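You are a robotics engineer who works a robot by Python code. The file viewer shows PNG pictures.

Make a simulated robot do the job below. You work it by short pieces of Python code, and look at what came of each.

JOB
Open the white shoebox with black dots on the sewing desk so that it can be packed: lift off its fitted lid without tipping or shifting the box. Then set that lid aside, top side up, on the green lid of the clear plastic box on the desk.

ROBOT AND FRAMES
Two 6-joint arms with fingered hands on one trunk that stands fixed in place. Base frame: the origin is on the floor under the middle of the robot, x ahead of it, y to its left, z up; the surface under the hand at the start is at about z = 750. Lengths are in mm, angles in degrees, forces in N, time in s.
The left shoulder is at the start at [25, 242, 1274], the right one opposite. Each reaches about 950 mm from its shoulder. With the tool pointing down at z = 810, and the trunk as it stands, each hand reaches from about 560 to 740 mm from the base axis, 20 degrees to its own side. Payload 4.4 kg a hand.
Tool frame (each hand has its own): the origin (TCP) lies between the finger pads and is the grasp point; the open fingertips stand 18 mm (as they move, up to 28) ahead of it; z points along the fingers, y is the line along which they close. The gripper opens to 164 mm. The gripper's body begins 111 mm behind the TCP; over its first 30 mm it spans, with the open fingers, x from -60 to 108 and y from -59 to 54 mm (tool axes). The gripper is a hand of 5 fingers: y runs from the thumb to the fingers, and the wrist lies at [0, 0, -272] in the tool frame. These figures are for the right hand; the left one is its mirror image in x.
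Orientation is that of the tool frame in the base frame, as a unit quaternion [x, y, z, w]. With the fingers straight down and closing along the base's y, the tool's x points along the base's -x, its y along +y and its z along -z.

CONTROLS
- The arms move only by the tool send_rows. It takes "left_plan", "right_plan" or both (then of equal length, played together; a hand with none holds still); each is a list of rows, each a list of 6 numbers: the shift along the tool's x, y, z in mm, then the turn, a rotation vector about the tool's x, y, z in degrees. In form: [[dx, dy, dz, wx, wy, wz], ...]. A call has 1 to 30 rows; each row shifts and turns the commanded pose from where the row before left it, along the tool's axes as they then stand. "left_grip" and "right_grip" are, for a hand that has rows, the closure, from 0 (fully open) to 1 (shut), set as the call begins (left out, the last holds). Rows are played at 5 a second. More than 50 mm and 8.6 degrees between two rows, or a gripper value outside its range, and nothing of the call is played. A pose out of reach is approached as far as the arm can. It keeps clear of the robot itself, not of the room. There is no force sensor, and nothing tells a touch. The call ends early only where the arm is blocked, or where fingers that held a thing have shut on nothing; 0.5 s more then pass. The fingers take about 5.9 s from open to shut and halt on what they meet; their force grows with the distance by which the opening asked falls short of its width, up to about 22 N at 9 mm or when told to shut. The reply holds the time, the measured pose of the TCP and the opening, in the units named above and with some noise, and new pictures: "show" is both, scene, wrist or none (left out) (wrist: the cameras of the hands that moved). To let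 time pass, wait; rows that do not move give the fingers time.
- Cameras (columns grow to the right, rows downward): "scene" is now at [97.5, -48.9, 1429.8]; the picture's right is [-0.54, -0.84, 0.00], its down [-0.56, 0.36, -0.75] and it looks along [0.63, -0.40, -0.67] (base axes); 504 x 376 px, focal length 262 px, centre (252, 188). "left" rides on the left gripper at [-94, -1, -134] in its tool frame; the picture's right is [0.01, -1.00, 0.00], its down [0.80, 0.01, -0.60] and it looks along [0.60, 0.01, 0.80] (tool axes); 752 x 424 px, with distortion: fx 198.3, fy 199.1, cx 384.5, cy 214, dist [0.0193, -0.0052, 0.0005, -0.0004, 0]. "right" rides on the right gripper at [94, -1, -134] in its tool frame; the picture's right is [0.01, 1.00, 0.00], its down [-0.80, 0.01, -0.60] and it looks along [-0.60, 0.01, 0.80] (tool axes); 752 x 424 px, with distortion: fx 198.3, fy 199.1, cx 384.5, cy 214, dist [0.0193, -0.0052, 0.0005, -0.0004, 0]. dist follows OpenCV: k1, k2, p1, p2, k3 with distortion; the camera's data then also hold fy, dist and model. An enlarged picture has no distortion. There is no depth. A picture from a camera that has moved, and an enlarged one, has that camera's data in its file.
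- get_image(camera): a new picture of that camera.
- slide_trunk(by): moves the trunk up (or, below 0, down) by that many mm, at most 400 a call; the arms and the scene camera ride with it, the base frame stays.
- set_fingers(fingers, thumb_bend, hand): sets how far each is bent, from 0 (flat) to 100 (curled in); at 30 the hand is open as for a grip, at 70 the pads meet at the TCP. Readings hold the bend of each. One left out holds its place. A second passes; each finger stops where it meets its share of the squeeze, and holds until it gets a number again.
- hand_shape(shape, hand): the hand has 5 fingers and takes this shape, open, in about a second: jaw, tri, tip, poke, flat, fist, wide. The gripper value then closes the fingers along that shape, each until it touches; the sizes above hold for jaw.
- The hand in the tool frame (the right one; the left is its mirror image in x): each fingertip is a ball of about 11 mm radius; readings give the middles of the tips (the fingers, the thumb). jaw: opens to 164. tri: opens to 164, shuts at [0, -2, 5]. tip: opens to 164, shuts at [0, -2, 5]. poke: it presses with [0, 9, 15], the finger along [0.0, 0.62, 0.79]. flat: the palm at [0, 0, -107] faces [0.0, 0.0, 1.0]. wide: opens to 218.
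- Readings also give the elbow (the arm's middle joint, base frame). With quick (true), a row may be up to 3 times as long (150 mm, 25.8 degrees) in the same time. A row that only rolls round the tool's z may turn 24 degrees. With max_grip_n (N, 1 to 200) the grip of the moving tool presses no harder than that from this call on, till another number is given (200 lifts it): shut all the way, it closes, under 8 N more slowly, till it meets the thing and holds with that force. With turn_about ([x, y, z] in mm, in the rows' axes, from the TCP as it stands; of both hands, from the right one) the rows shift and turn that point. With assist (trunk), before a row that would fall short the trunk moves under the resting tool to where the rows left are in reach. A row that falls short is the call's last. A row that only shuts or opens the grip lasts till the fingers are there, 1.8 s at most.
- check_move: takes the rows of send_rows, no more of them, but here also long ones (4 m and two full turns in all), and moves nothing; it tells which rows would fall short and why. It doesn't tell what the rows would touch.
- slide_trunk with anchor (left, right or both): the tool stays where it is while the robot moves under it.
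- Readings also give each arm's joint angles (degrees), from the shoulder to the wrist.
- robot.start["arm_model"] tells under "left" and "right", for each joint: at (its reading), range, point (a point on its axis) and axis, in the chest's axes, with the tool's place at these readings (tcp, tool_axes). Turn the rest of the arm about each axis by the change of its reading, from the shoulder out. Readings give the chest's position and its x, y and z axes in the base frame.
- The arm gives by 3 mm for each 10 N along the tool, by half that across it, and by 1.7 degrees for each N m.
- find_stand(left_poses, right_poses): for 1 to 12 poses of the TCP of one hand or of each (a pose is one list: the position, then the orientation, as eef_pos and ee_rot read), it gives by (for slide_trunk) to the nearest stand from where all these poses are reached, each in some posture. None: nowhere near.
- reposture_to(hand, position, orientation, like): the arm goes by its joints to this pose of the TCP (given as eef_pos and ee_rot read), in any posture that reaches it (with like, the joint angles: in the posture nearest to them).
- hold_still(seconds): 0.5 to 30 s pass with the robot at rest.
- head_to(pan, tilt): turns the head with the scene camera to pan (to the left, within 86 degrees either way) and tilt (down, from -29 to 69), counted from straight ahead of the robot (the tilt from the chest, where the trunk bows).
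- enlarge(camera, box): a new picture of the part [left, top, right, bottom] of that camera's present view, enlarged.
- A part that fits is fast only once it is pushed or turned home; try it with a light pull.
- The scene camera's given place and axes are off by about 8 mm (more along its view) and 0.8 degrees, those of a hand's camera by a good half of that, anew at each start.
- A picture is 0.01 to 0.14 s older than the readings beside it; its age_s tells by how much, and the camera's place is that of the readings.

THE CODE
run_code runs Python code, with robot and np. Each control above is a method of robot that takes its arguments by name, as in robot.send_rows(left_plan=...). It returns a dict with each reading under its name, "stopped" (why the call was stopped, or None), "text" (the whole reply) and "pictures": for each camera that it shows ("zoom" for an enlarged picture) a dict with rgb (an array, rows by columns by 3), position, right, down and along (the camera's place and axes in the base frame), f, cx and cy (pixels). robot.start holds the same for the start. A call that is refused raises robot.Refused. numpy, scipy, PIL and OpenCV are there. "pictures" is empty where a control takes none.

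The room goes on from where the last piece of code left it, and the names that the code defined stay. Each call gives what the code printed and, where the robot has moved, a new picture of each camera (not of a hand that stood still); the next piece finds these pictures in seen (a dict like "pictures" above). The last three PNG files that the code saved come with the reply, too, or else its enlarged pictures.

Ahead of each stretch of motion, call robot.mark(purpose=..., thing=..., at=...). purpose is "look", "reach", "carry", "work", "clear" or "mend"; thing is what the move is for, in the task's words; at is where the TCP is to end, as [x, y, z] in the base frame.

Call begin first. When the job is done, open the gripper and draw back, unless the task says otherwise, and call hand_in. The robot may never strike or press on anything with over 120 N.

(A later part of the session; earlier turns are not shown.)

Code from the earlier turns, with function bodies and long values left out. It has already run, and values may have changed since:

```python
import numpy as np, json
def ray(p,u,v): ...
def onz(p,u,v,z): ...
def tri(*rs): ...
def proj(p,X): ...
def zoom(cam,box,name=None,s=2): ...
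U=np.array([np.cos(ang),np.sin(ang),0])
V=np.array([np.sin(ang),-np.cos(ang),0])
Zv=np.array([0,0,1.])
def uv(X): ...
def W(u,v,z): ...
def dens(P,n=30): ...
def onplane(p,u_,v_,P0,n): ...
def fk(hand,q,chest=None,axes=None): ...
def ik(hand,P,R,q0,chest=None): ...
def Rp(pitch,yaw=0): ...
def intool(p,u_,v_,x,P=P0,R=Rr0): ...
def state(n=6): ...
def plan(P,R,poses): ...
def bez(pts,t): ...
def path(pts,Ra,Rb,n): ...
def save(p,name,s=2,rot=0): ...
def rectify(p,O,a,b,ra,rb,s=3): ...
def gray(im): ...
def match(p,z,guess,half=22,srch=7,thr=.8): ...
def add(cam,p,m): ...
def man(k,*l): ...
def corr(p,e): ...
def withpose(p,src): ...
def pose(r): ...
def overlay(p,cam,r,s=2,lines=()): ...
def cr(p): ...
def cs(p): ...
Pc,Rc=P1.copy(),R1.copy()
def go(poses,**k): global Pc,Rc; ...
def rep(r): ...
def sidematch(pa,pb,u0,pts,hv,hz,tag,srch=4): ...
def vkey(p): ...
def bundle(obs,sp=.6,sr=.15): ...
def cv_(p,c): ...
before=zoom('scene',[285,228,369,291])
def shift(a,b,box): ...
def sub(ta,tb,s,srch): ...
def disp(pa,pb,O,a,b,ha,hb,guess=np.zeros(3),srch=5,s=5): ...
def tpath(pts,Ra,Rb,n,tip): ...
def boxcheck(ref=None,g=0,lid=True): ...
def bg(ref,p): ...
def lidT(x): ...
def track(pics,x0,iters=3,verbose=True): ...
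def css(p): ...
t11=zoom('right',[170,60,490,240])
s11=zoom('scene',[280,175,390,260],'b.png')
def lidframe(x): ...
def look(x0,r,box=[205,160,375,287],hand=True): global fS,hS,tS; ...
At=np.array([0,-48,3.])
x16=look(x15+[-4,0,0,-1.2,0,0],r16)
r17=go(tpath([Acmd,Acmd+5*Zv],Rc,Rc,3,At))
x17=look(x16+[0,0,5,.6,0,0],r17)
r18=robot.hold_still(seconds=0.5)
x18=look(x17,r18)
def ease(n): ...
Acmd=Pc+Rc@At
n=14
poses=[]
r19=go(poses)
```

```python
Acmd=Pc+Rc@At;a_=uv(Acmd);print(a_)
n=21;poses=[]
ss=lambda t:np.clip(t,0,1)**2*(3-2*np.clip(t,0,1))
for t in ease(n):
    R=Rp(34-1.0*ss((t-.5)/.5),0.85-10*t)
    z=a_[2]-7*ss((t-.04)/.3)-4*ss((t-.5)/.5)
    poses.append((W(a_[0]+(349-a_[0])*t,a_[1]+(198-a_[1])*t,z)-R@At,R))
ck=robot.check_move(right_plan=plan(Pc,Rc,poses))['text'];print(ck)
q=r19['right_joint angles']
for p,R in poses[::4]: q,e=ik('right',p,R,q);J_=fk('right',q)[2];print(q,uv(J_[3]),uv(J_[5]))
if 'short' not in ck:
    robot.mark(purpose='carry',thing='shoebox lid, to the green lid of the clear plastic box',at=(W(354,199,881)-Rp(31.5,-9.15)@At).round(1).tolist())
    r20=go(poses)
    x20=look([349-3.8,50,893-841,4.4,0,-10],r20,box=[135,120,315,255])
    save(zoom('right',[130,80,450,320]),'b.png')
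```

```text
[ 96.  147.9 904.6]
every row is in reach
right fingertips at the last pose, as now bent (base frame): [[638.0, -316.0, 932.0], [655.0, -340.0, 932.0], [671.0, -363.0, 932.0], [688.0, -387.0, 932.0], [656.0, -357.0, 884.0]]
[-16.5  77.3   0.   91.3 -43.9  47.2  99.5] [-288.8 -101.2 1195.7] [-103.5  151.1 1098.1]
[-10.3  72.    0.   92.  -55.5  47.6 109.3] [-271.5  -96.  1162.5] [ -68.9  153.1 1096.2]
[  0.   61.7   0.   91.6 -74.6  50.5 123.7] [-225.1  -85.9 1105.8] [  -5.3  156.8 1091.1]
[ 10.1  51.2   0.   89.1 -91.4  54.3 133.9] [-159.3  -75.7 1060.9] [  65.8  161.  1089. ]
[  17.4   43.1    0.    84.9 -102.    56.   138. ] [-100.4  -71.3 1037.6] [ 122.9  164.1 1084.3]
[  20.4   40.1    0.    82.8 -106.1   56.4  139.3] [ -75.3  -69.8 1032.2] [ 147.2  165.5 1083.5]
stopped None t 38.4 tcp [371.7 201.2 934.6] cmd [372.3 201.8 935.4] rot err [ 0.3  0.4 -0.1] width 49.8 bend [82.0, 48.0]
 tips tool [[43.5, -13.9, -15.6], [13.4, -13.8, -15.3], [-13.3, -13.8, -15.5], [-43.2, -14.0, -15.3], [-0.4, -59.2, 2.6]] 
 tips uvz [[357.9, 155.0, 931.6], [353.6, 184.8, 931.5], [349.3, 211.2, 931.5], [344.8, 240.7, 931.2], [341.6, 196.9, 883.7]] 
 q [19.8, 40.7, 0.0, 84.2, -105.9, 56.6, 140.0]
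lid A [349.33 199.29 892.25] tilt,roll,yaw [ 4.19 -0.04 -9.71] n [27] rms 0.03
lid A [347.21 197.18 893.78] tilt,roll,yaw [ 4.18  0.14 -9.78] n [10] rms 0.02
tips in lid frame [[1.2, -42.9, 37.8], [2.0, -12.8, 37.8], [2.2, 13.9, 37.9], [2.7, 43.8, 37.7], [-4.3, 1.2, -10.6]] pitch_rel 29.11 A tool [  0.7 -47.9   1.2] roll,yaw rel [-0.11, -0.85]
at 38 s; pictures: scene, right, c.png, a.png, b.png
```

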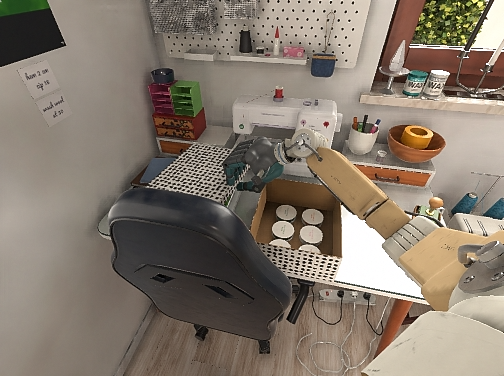

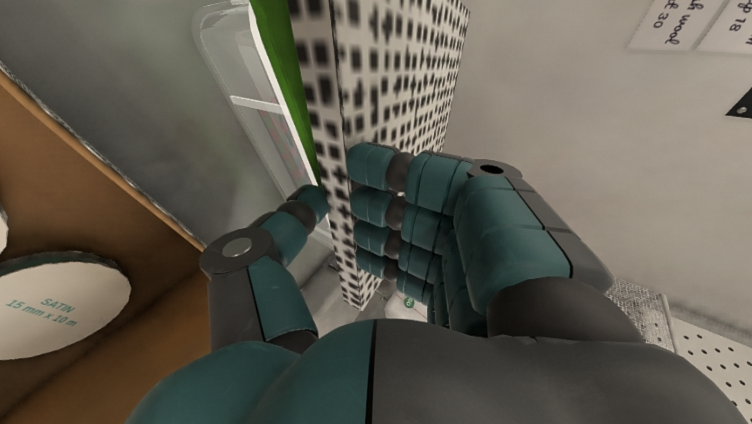

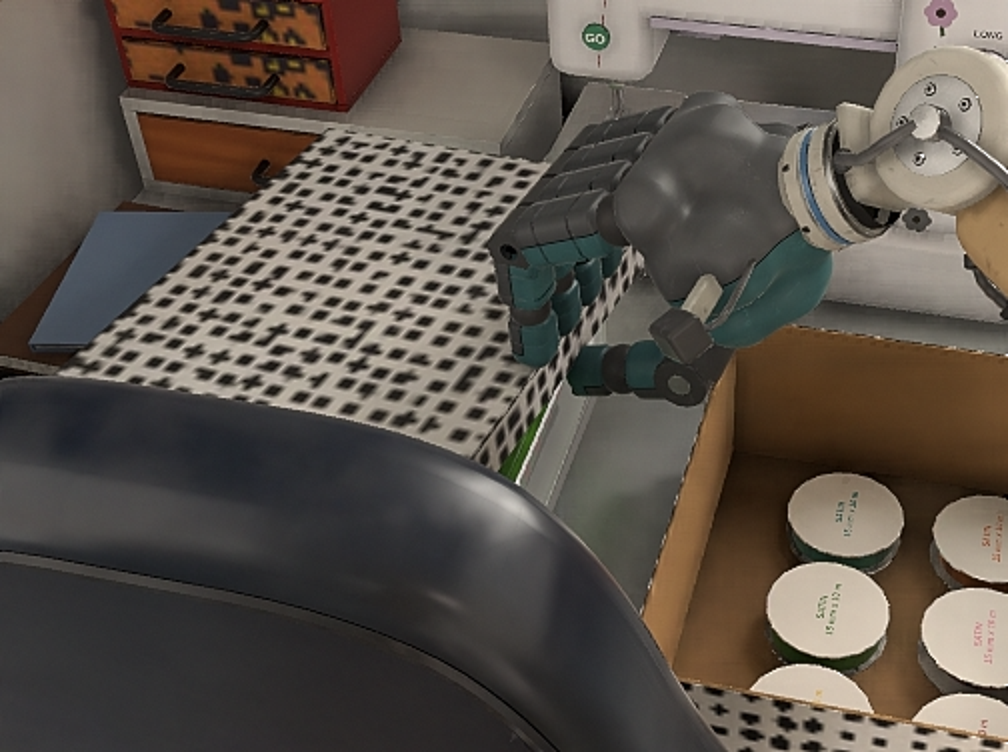

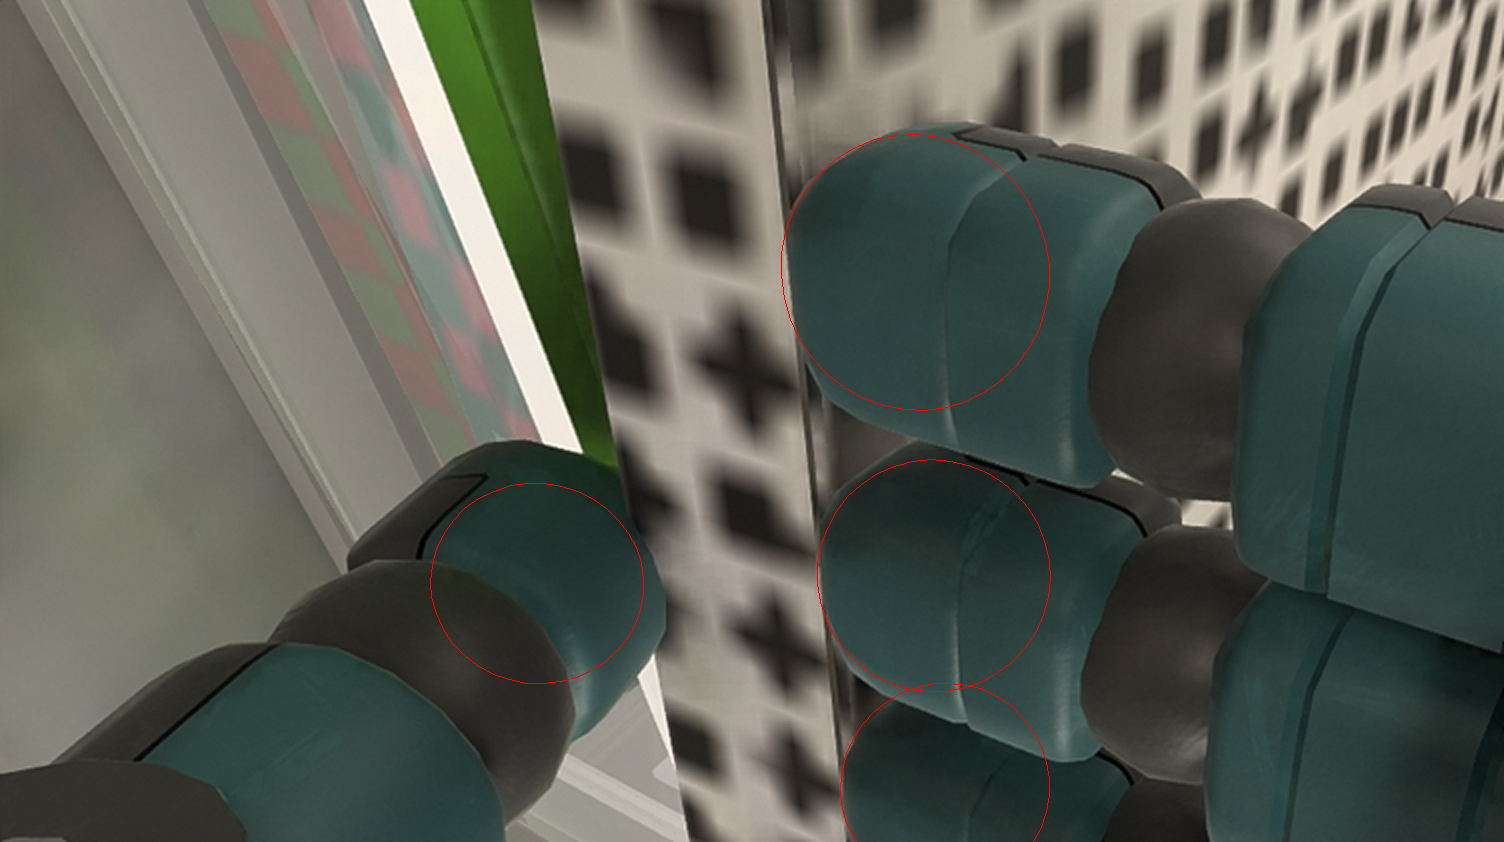

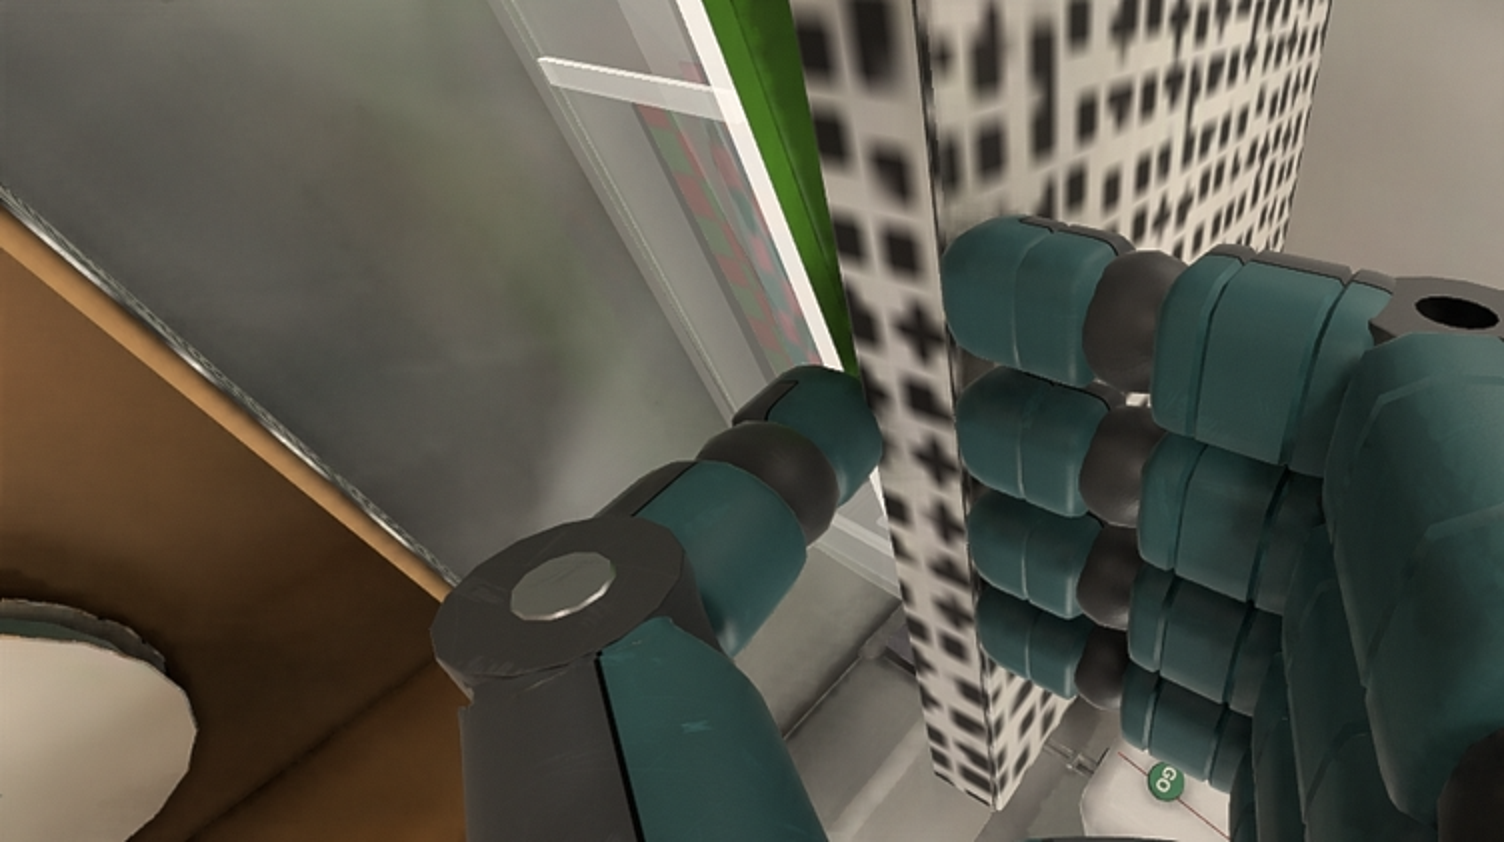

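```python
w20=zoom('right',[130,80,450,320])
def line2(pa,a0,a1_,pb,bs):
    o,d0=ray(pa,a0[0]/2,a0[1]/2);_,d1=ray(pa,a1_[0]/2,a1_[1]/2);n=np.cross(d0,d1)
    return [uv(onplane(pb,b[0]/2,b[1]/2,o,n)) for b in bs]
print('box rim outer',line2(cr(w20),(0,186),(458,580),css(fS),[(698,430),(641,610)]),[uv(onz(cr(w20),x/2,y/2,866)) for x,y in((0,186),(458,580))])
print('green lower edge',line2(cr(tS),(412,0),(585,455),css(fS),[(545,416),(516,481)]))
print('green top edge',[uv(onz(cr(tS),x/2,y/2,870)) for x,y in((468,0),(572,280))])
print('white lower edge',[uv(onplane(cr(tS),x/2,y/2,W(363,0,0),U)) for x,y in((365,0),(543,443))])
P,R=pose(r20);print('pip',uv(P+R@np.array([0,-76.5,-60.5])),'disc',uv(tri(ray(css(fS),679/2,385/2),ray(cr(w20),563/2,586/2))[0]))
z=zoom('scene',[205,165,285,225],'c.png');z2=zoom('right',[230,0,350,68],'b.png')
```

```text
box rim outer [array([274.7, 177.3, 868.8]), array([274.3,  41.9, 869.1])] [array([274.5, 115.9, 866. ]), array([274.7, 187.3, 866. ])]
green lower edge [array([364. , 172.3, 865.5]), array([364.7, 119. , 864.2])]
green top edge [array([367.1, 145.2, 870. ]), array([367.7, 176.8, 870. ])]
white lower edge [array([363. , 145.4, 858.9]), array([363. , 200.4, 859.1])]
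pip [280.2 187.  903.9] disc [282.9 166.8 910.6]
at 38 s; pictures: c.png, b.png
```

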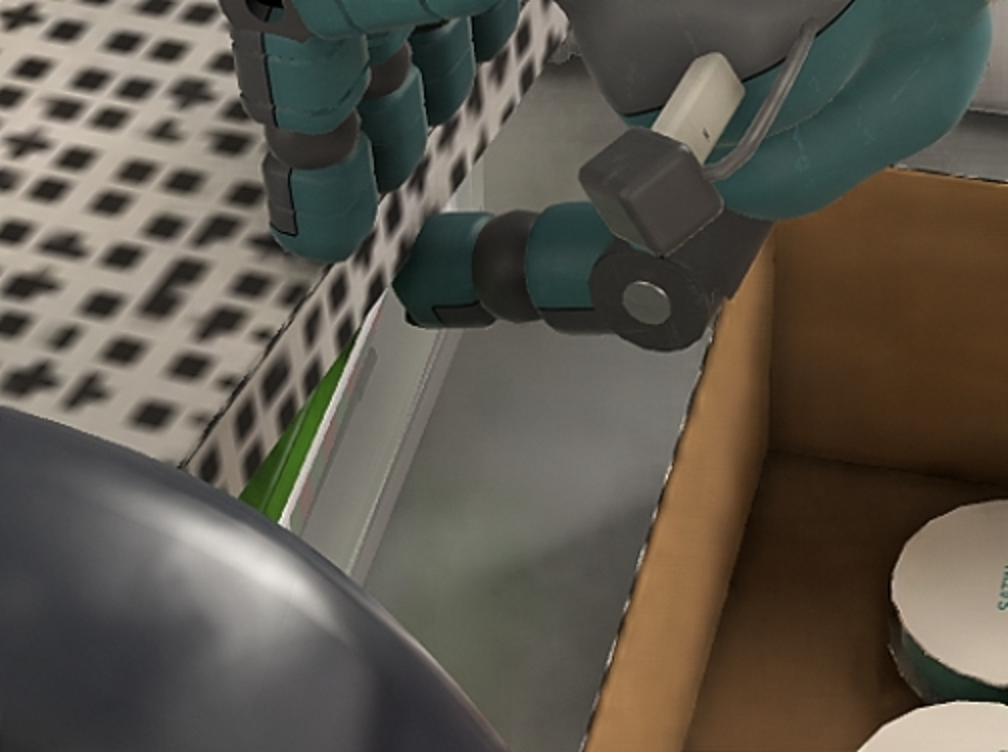

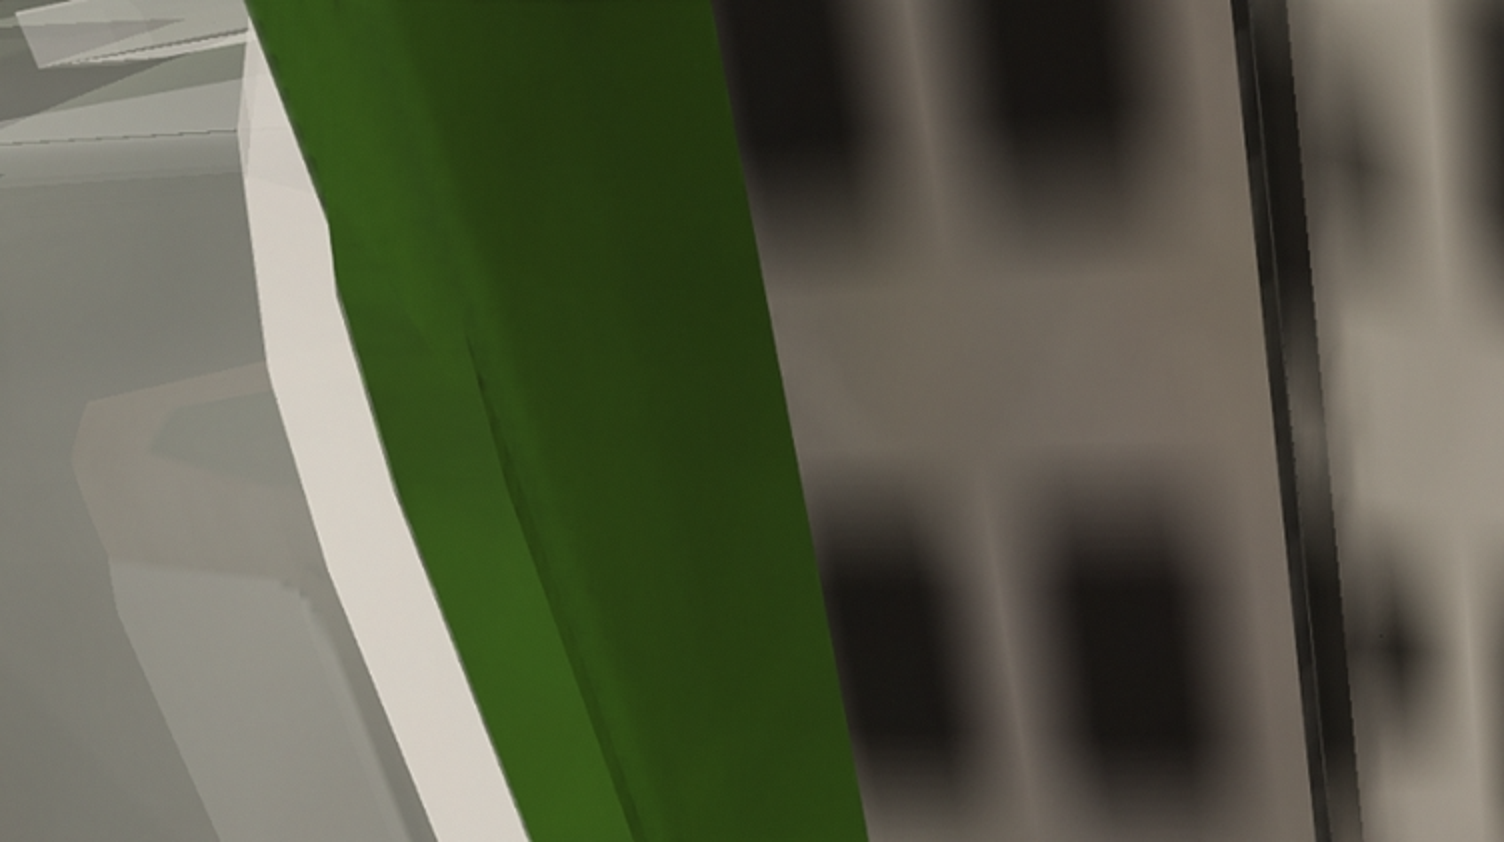

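```python
Acmd=Pc+Rc@At
Rd=Rp(31.6,-9.15);Ad=Acmd+5*U+1*V-11.5*Zv
robot.mark(purpose='carry',thing='shoebox lid, onto the green lid of the clear plastic box',at=(Ad-Rd@At).round(1).tolist())
r21=go(tpath([Acmd,Ad],Rc,Rd,6,At))
x21=look(x20+[5,1,-11.5,-1.6,0,0],r21,box=[135,120,315,255])
R_,t_=lidT(x21);print('left edge',uv(R_@W(261,148,841)+t_))
if x21[2]+841<884 and r21['stopped'] is None:
    r22=robot.set_fingers(thumb_bend=36,hand='right');rep(r22)
    x22=look(x21+[-2,0,-10.5,-x21[3],0,0],r22,box=[135,120,315,255])
    save(zoom('right',[130,80,450,320]),'b.png')
```

```text
stopped None t 39.9 tcp [377.  201.8 924.9] cmd [376.3 202.6 924.5] rot err [ 0.3 -0.1  0.2] width 49.8 bend [82.0, 48.0]
 tips tool [[43.5, -13.9, -15.6], [13.4, -13.8, -15.3], [-13.3, -13.8, -15.5], [-43.2, -14.0, -15.3], [-0.4, -59.2, 2.6]] 
 tips uvz [[363.7, 155.5, 921.4], [359.1, 185.3, 921.3], [354.6, 211.6, 921.4], [349.8, 241.1, 921.1], [348.2, 197.4, 873.3]] 
 q [19.4, 39.3, 0.0, 82.6, -105.1, 54.6, 137.5]
lid A [355.2  200.06 881.51] tilt,roll,yaw [  1.93   0.07 -10.  ] n [27] rms 0.02
lid A [353.08 197.96 882.92] tilt,roll,yaw [ 1.98  0.26 -9.97] n [10] rms 0.02
tips in lid frame [[1.4, -42.9, 38.0], [2.1, -12.8, 38.0], [2.3, 13.9, 38.1], [2.8, 43.8, 37.9], [-4.8, 1.2, -10.3]] pitch_rel 29.91 A tool [  0.7 -47.9   1.6] roll,yaw rel [-0.1, -0.84]
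left edge [608.4 244.7 872.8]
stopped None t 41.1 tcp [377.  201.8 925.2] cmd [376.3 202.6 924.5] rot err [0.3 0.1 0.2] width 69.6 bend [82.0, 36.0]
 tips tool [[43.0, -14.4, -15.5], [14.1, -13.7, -16.0], [-13.5, -13.1, -15.7], [-43.0, -14.5, -16.0], [0.1, -84.2, 3.4]] 
 tips uvz [[363.4, 156.1, 921.3], [358.7, 184.6, 922.1], [354.9, 211.9, 922.3], [349.2, 240.9, 921.2], [336.0, 194.9, 851.9]] 
 q [19.4, 39.3, 0.0, 82.6, -105.0, 54.6, 137.5]
lid A [355.56 200.64 871.85] tilt,roll,yaw [ -0.03  -0.07 -10.05] n [27] rms 0.07
lid A [352.91 197.88 873.99] tilt,roll,yaw [  0.06   0.17 -10.04] n [10] rms 0.02
tips in lid frame [[2.7, -42.3, 46.7], [3.1, -13.4, 47.5], [4.1, 14.2, 47.9], [3.5, 43.7, 46.8], [-17.4, 0.9, -22.6]] pitch_rel 31.78 A tool [  0.7 -55.8   6.3] roll,yaw rel [0.02, -0.89]
at 41 s; pictures: scene, right, c.png, a.png, b.png
```

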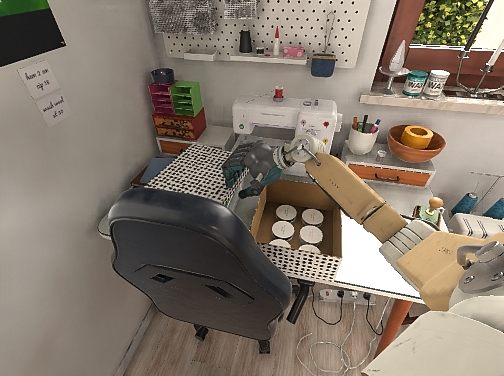

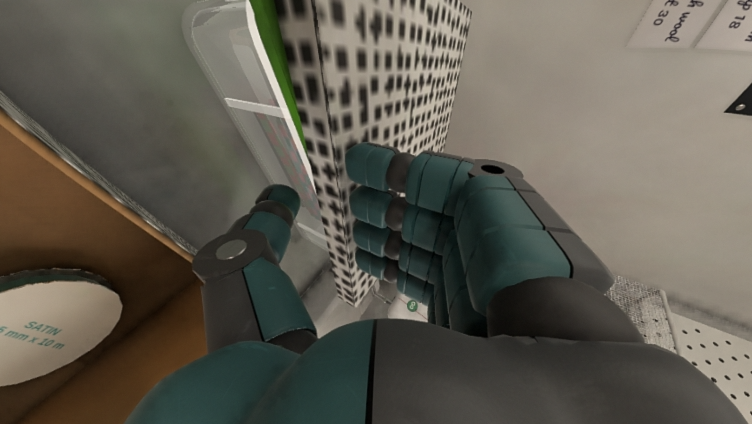

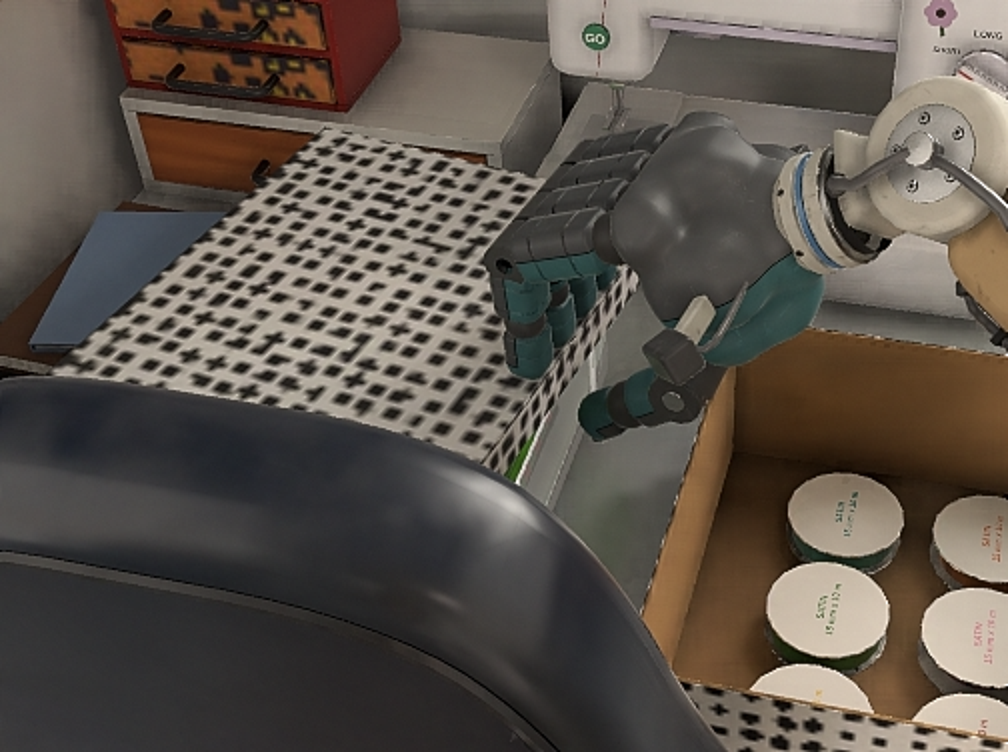

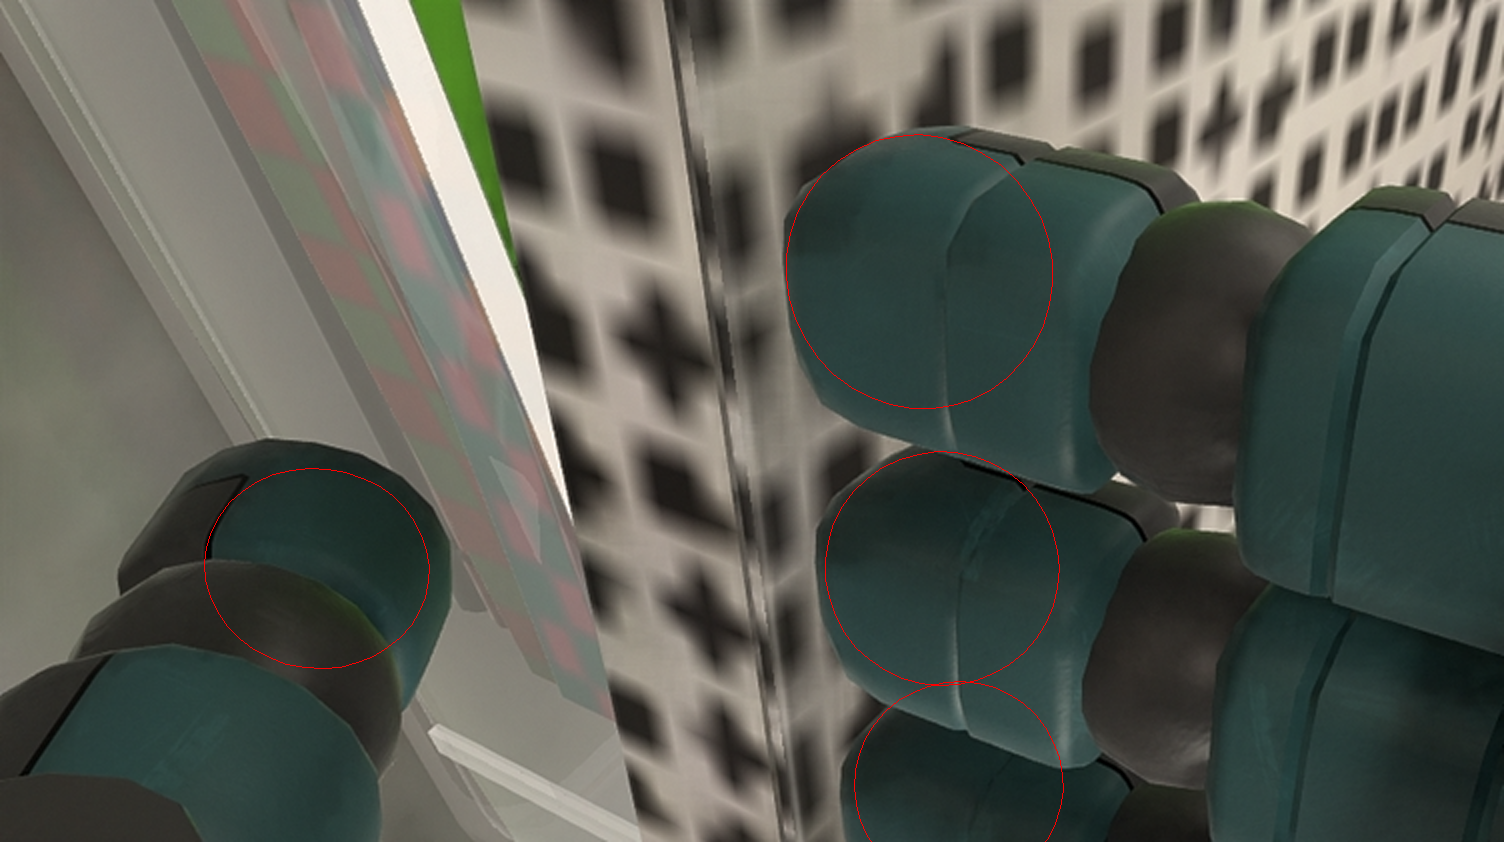

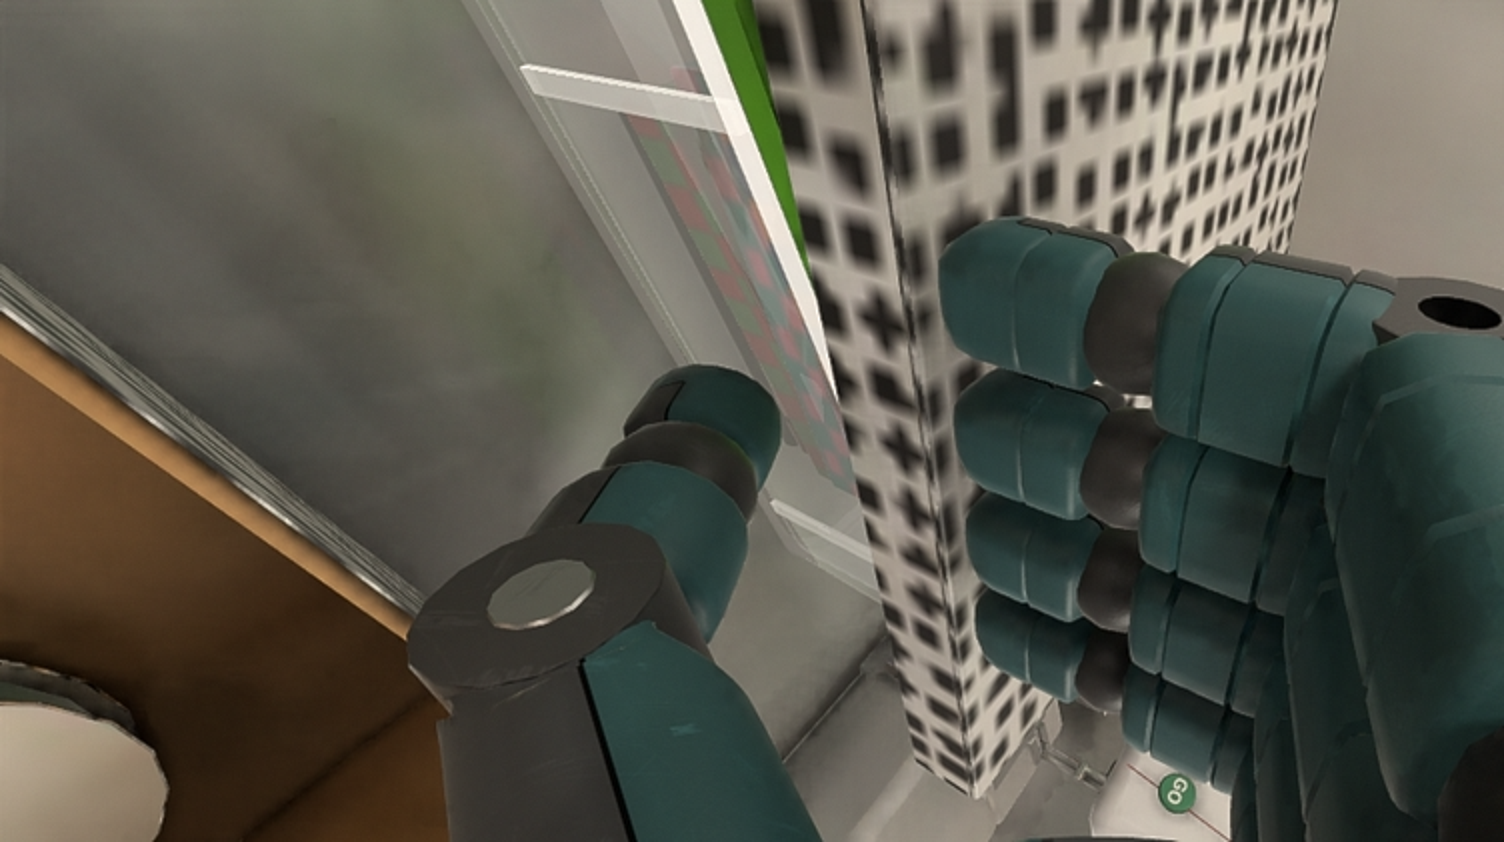

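```python
from scipy.interpolate import PchipInterpolator
print('right wall',[uv(onz(cr(t11),x/2,y/2,866)) for x,y in((0,535),(205,835),(0,590),(180,840))],[uv(onz(css(s11),x/2,y/2,866)) for x,y in((557,725),(565,734))])
th4=np.array([0,-84.2,3.3]);fg4=np.array([0,-14,-15.8])
T0=uv(Pc+Rc@th4);print(T0)
key=np.array([[*T0,31.6,-9.15],[T0[0]-1.5,T0[1]-.5,875,31.6,-9.15],[318,192,899,31.8,-8.7],[270,184,908,32.3,-7.3],[80,154,908,35,-.8],[25,148.5,901,36.5,.5],[3,148,878,39,.65],[3,148,835,44,.65],[4.4,148,795.5,46,.65]])
def spline(key,n,tip):
    s=np.r_[0,np.cumsum(np.linalg.norm(np.diff(key[:,:3],axis=0),axis=1)**.75)];f=PchipInterpolator(s/s[-1],key)
    tt=np.arange(1,n+1)/n
    return [(W(*k[:3])-Rp(*k[3:])@tip,Rp(*k[3:])) for k in f(.7*ease(n)+.3*tt)]
poses=spline(key,22,th4)
q=r22['right_joint angles']
for p,R in poses: q,e=ik('right',p,R,q);print(uv(p+R@th4),uv(p+R@fg4),uv(p+R@np.array([0,-79,-64])),q[1].round())
print(robot.check_move(right_plan=plan(Pc,Rc,poses))['text'],np.abs(np.array(plan(Pc,Rc,poses))).max(0),max(np.linalg.norm(r_[:3]) for r_ in plan(Pc,Rc,poses)))
_=boxcheck(before,14.5,lid=False)
```

```text
right wall [array([ 24.9, 107.9, 866. ]), array([ 25.1, 158.3, 866. ]), array([ 21.9, 114.3, 866. ]), array([ 22.3, 157.3, 866. ])] [array([ 26.2,  10.2, 866. ]), array([ 24. ,   7.6, 866. ])]
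[335.5 196.  851.1]
[335.4 196.  857.7] [355.7 199.2 927.5] [281.5 187.3 897.4] 39.0
[334.9 195.8 866.8] [355.1 199.1 936.6] [281.  187.1 906.5] 40.0
[333.4 195.4 878. ] [353.7 198.6 947.8] [279.5 186.7 917.7] 41.0
[326.1 193.7 891.9] [346.5 196.9 961.6] [272.3 185.2 931.6] 43.0
[313.8 191.2 900.8] [334.4 194.3 970.5] [260.  183.1 940.7] 45.0
[294.6 188.  905.8] [315.5 190.9 975.4] [240.9 180.4 945.9] 49.0
[269.8 184.  908. ] [291.  186.7 977.5] [216.2 177.1 948.4] 53.0
[240.2 179.  908. ] [261.9 181.4 977.4] [186.7 173.1 948.7] 57.0
[204.7 173.  908. ] [227.  175.  977.2] [151.4 168.3 949.1] 63.0
[166.1 166.6 908. ] [189. 168. 977.] [113.  163.2 949.6] 70.0
[127.5 160.5 908. ] [151.1 161.4 976.8] [ 74.8 158.4 950.1] 76.0
[ 92.3 155.5 908. ] [116.6 156.  976.6] [ 40.  154.5 950.6] 83.0
[ 62.5 151.9 907.3] [ 87.5 152.1 975.6] [ 10.6 151.7 950.5] 88.0
[ 36.6 149.2 903.8] [ 62.4 149.1 971.9] [-14.8 149.5 947.6] 92.0
[ 16.6 148.3 896.8] [ 43.6 148.  964.3] [-34.  148.8 941.5] 93.0
[  3.2 148.  880. ] [ 32.3 147.7 946.7] [-46.  148.6 926.2] 90.0
[  3.  148.  861.5] [ 34.7 147.6 926.9] [-44.3 148.5 909.6] 85.0
[  3.  148.  842.1] [ 37.3 147.6 906.3] [-42.3 148.5 892.1] 81.0
[  3.1 148.  826.1] [ 38.8 147.6 889.5] [-41.2 148.5 877. ] 77.0
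[  3.5 148.  812.9] [ 40.1 147.6 875.8] [-40.  148.5 864.4] 74.0
[  4.  148.  802.6] [ 41.1 147.6 865.2] [-39.1 148.5 854.5] 72.0
[  4.4 148.  795.5] [ 41.6 147.6 858. ] [-38.6 148.5 847.5] 71.0
every row is in reach
right fingertips at the last pose, as now bent (base frame): [[375.0, -503.0, 858.0], [396.0, -523.0, 858.0], [415.0, -543.0, 858.0], [436.0, -563.0, 858.0], [379.0, -560.0, 795.0]] [ 4.7 21.5 32.   2.3  1.2  0.8] 38.6345374373759
45 skirt  wall [13.36 -1.22  1.  ]
100 skirt  wall [13.5  -0.87  1.  ]
at 41 s; pictures: scene, 172_zoom.png
```

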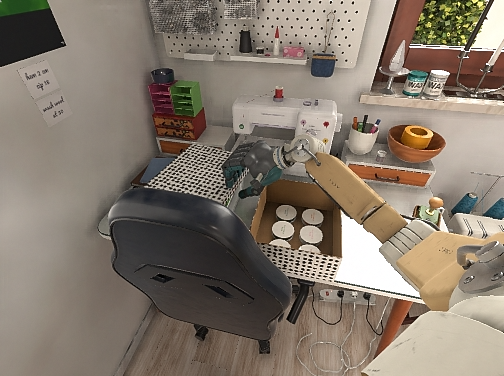

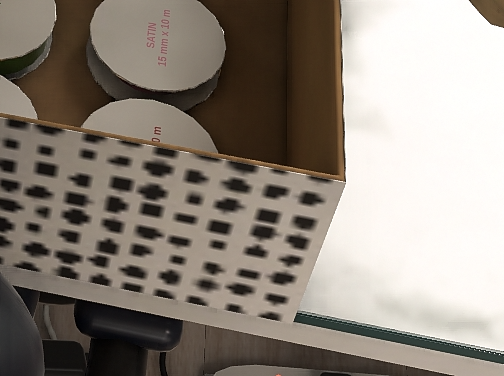

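```python
robot.mark(purpose='mend',thing='white shoebox with black dots',at=poses[-1][0].round(1).tolist())
r23=go(poses)
p23=boxcheck(before,14,lid=False);bg(before,p23)
save(zoom('right',[170,80,490,260]),'a.png')
f=zoom('scene',[135,120,315,255],'c.png');x23=track([css(f)],x22)
zoom('scene',[300,170,420,260],'b.png');
```

```text
stopped None t 46.5 tcp [ 62.7 146.5 857.2] cmd [ 62.7 147.3 856.4] rot err [ 0.  -0.1 -0.2] width 69.7 bend [82.0, 36.0]
 tips tool [[43.0, -14.4, -15.5], [14.1, -13.7, -16.0], [-13.5, -13.1, -15.7], [-43.0, -14.5, -16.0], [-0.6, -84.1, 3.2]] 
 tips uvz [[41.0, 103.8, 858.2], [41.5, 132.7, 859.2], [42.5, 160.3, 859.4], [41.6, 189.8, 858.8], [4.4, 148.0, 796.5]] 
 q [-17.4, 71.9, 0.0, 87.3, -61.3, 51.6, 104.0]
45 skirt  wall [15.05 -0.89  1.  ]
100 skirt  wall [15.16 -0.65  1.  ]
  background [-0.12 -0.06  1.  ]
lid A [355.34 200.14 872.25] tilt,roll,yaw [ -0.02  -0.04 -10.06] n [36] rms 0.02
at 47 s; pictures: scene, right, a.png, c.png, b.png
```

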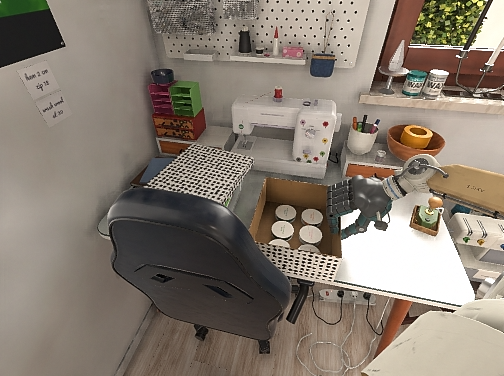

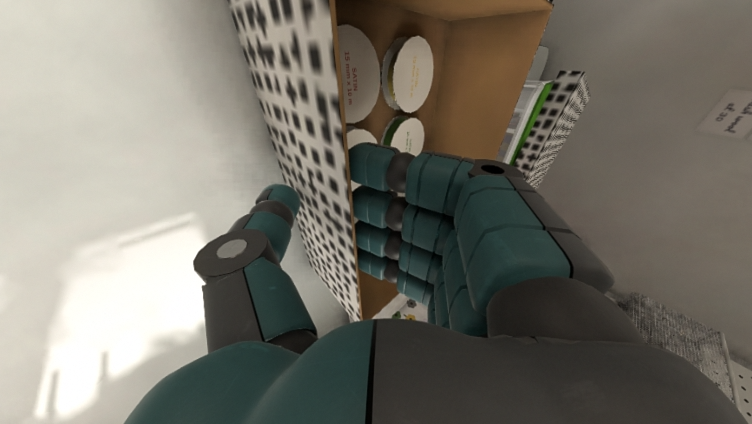

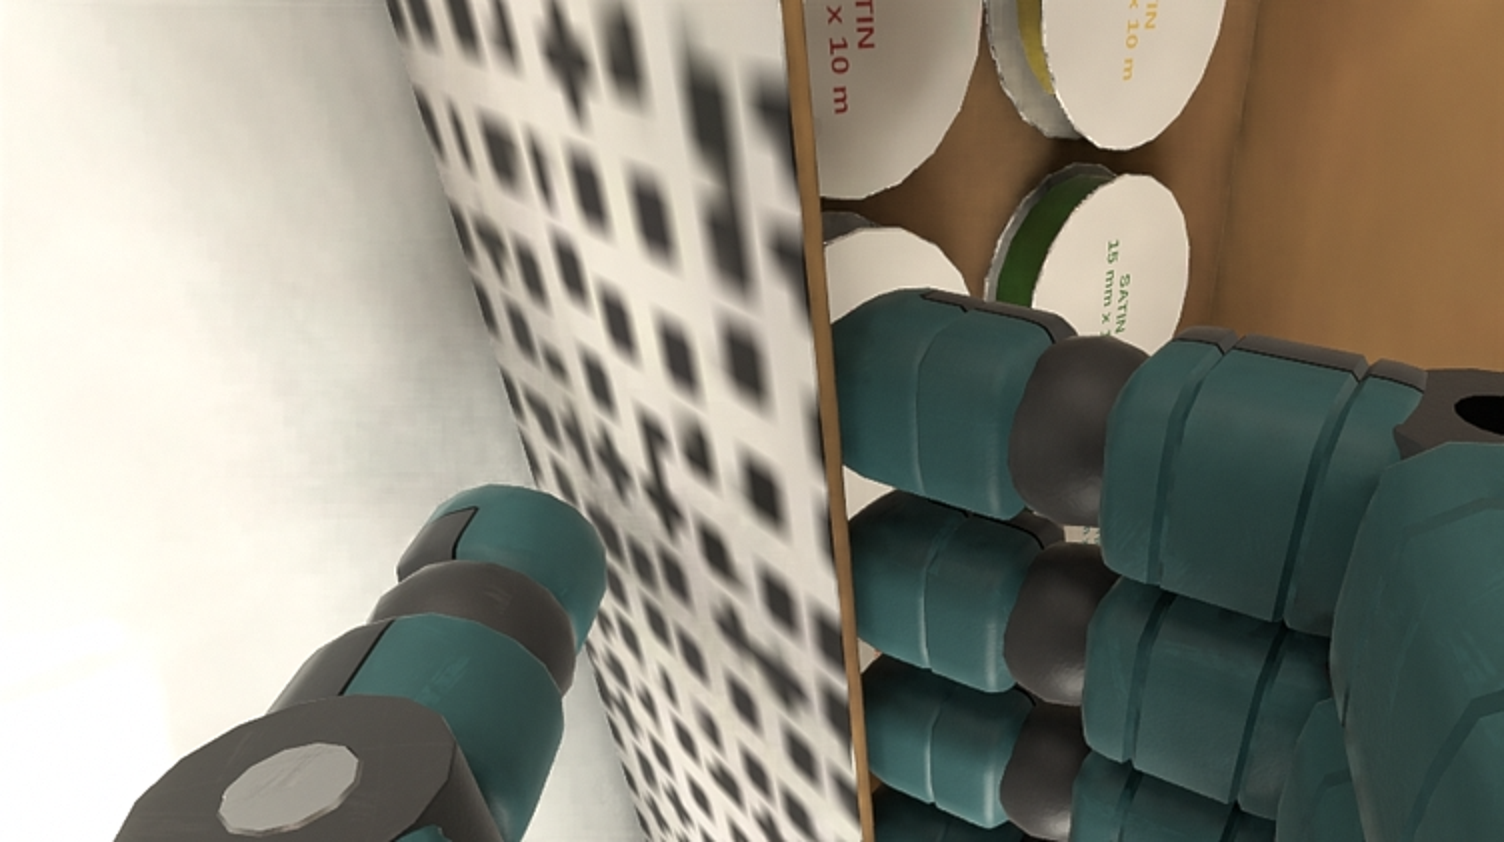

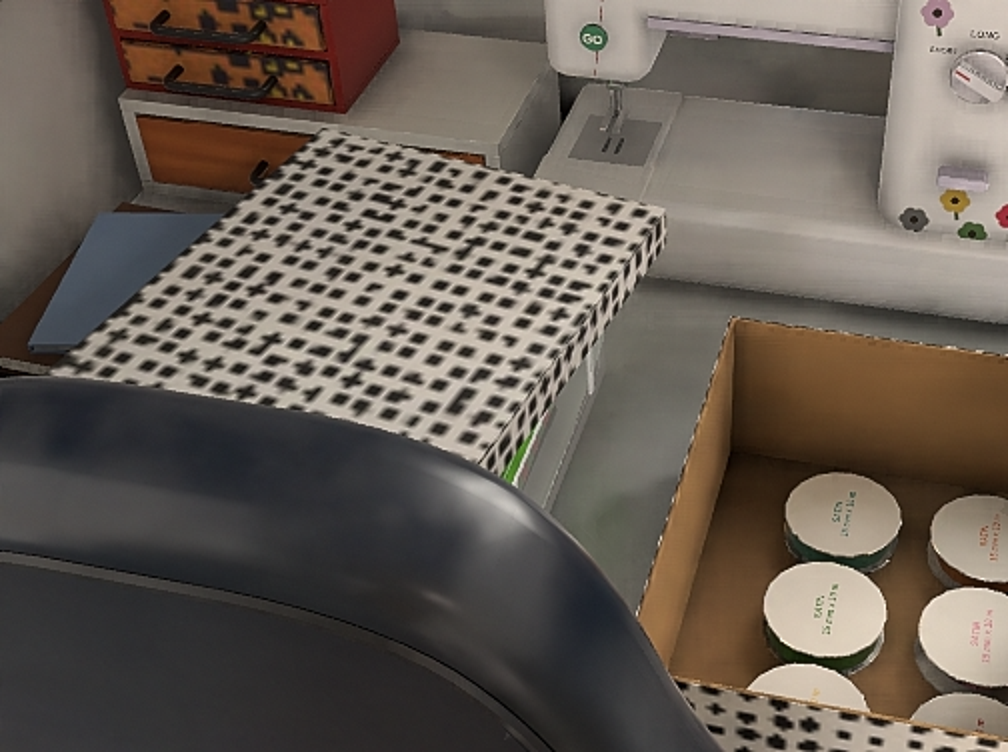

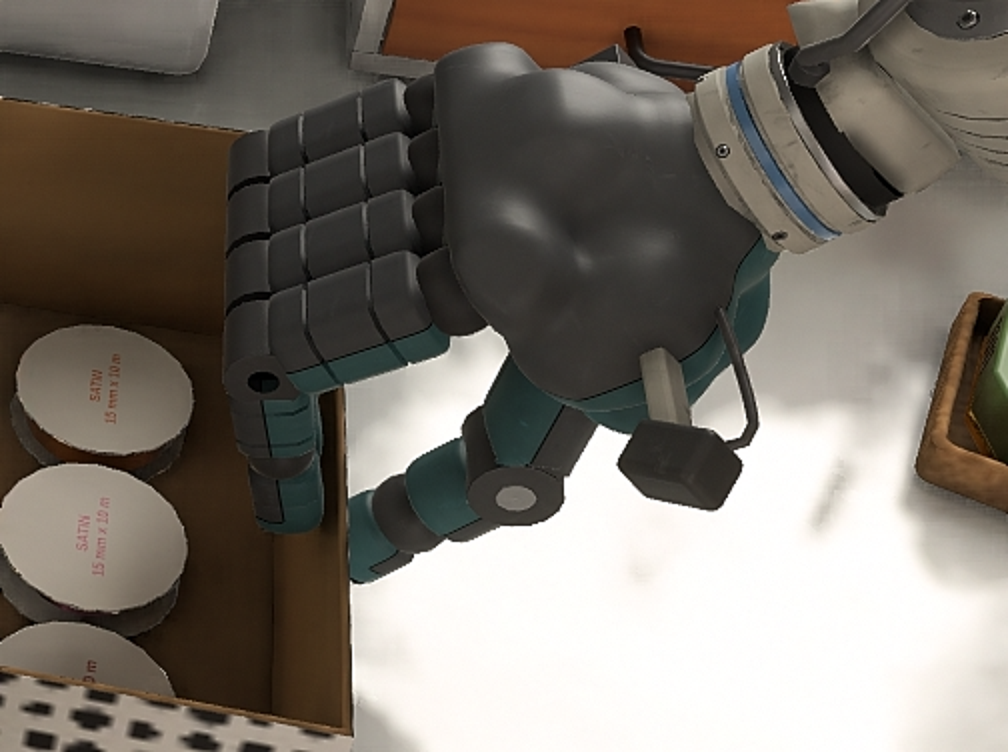

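```python
Pe=Pc-20.6*U
robot.mark(purpose='mend',thing='white shoebox with black dots',at=Pe.round(1).tolist())
r24=go(path([Pc,Pe],Rc,Rc,7))
p24=boxcheck(before,0,lid=False);bg(before,p24)
save(np.vstack([before['rgb'],p24['rgb']]),'a.png',s=1)
```

```text
stopped None t 48.4 tcp [ 41.9 147.1 856.9] cmd [ 42.1 147.3 856.4] rot err [ 0.   0.  -0.1] width 69.1 bend [83.0, 36.0]
 tips tool [[43.5, -14.5, -16.8], [14.3, -15.2, -16.7], [-13.5, -15.0, -16.9], [-43.8, -15.2, -16.9], [-0.6, -84.1, 3.2]] 
 tips uvz [[19.3, 103.9, 858.9], [19.2, 133.1, 858.4], [19.6, 160.9, 858.7], [19.8, 191.2, 858.6], [-16.4, 148.5, 796.2]] 
 q [-19.9, 73.8, 0.0, 85.9, -56.6, 51.4, 99.6]
45 skirt  wall [-4.68 -0.16  1.  ]
100 skirt  wall [-4.71 -0.54  1.  ]
  background [-0.08 -0.06  1.  ]
at 48 s; pictures: scene, right, a.png
```

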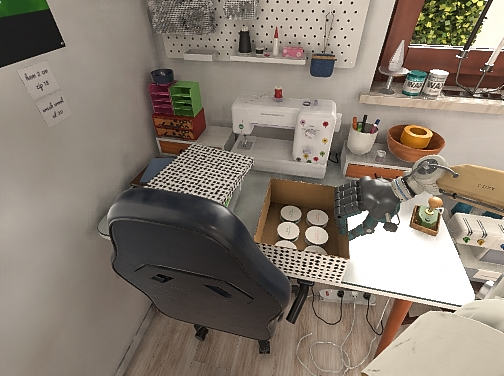

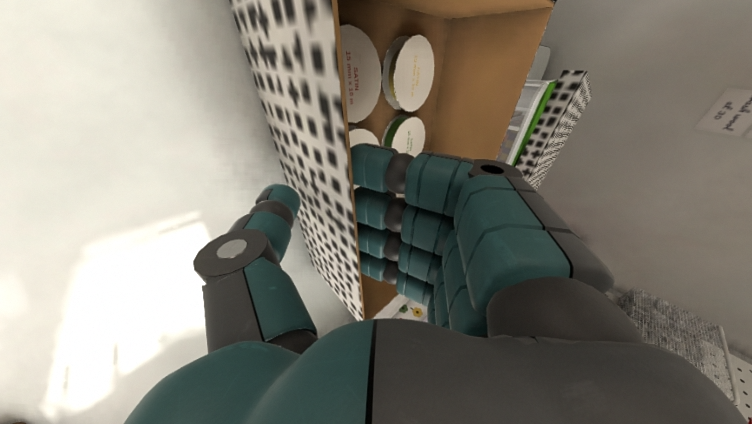

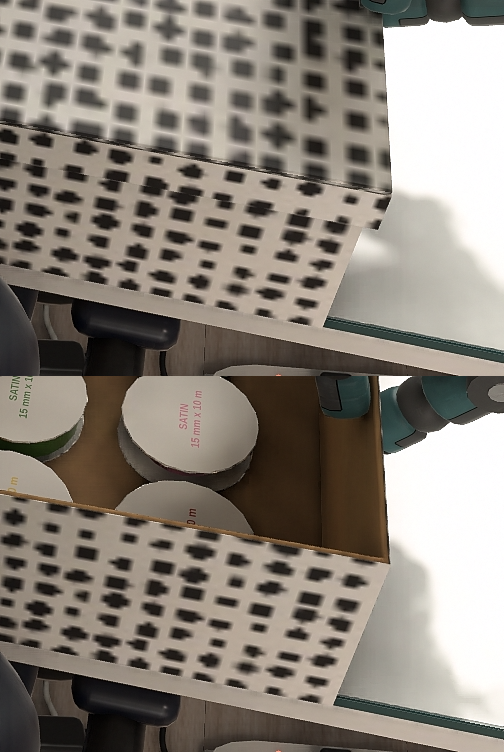

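```python
T0=uv(Pc)
key=np.array([[*T0,46,.65],[T0[0]+2.5,T0[1],T0[2]+8,46,.65],[T0[0]+1.5,T0[1],T0[2]+38,44.5,.6],[10,140,930,39,0],[-70,115,960,30,-3]])
poses=spline(key,17,np.zeros(3))
q=r24['right_joint angles']
for p,R in poses[::2]: q,e=ik('right',p,R,q);print(uv(p+R@th4),uv(p+R@fg4),q,uv(fk('right',q)[2][5]))
ck=robot.check_move(right_plan=plan(Pc,Rc,poses))['text'];print(ck)
if 'short' not in ck:
    robot.mark(purpose='clear',thing='white shoebox with black dots',at=poses[-1][0].round(1).tolist())
    r25=go(poses,right_grip=0)
    p25=boxcheck(before,-3,lid=False);bg(before,p25)
    f=zoom('scene',[135,120,315,255]);x25=track([css(f)],x23)
    zoom('scene',[120,100,400,310],'c.png')
```

```text
[-15.1 148.  797.9] [ 22.1 147.6 860.4] [-18.8  73.1   0.   85.2 -57.6  52.2 100.3] [-145.7  149.5 1054.4]
[-13.7 148.  808.2] [ 23.5 147.6 870.7] [-19.7  75.    0.   86.3 -55.7  51.4 100.5] [-144.6  149.5 1064.5]
[-13.2 148.  826.9] [ 22.8 147.6 890.1] [-22.1  79.    0.   87.6 -49.5  49.6  98.4] [-148.7  149.4 1080.8]
[-19.  146.2 845.6] [ 14.6 146.  910.1] [-26.8  84.1   0.   88.1 -37.9  47.7  91.3] [-164.1  147.5 1094.2]
[-38.4 140.6 861.2] [ -8.6 140.6 927.6] [-35.7  90.5   0.   87.2 -18.2  47.4  76.3] [-197.9  140.9 1100.8]
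[-58.2 133.7 871.9] [-32.  134.  939.8] [-44.9  95.9   0.   85.9  -0.2  50.1  61.9] [-230.3  132.  1102.6]
[-79.2 125.4 879.7] [-56.4 126.  948.8] [-54.6 100.7   0.   84.5  15.5  55.2  49.4] [-262.3  120.6 1101.7]
[-97.6 117.8 883.9] [-77.5 118.6 953.8] [-61.3 102.9   0.   83.1  24.2  60.3  42.3] [-289.   109.8 1098.8]
[-109.2  112.9  885.4] [-90.7 113.9 955.8] [-63.5 102.6   0.   82.1  26.4  62.9  40.1] [-305.2  102.8 1095.9]
every row is in reach
right fingertips at the last pose, as now bent (base frame): [[258.0, -570.0, 956.0], [277.0, -592.0, 956.0], [296.0, -613.0, 956.0], [315.0, -635.0, 956.0], [274.0, -613.0, 886.0]]
stopped None t 52.3 tcp [-70.8 115.5 961. ] cmd [-70. 115. 960.] rot err [-0.   0.4  0.2] width 164.1 bend [30.0, 23.0]
 tips tool [[43.0, 92.2, 7.3], [14.3, 92.4, 7.0], [-13.5, 93.0, 7.5], [-42.5, 92.8, 6.3], [0.4, -97.0, 3.2]] 
 tips uvz [[-16.4, 75.7, 1037.5], [-17.9, 104.3, 1037.6], [-18.6, 132.1, 1037.7], [-21.1, 161.0, 1037.9], [-116.4, 112.3, 875.4]] 
 q [-67.0, 105.3, 0.0, 82.3, 30.7, 64.7, 37.3]
45 skirt  wall [0.28 0.16 1.  ]
100 skirt  wall [ 0.23 -0.3   1.  ]
  background [0.14 0.02 1.  ]
lid A [355.31 200.14 872.2 ] tilt,roll,yaw [ -0.02  -0.04 -10.06] n [36] rms 0.02
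at 52 s; pictures: scene, right, c.png
```

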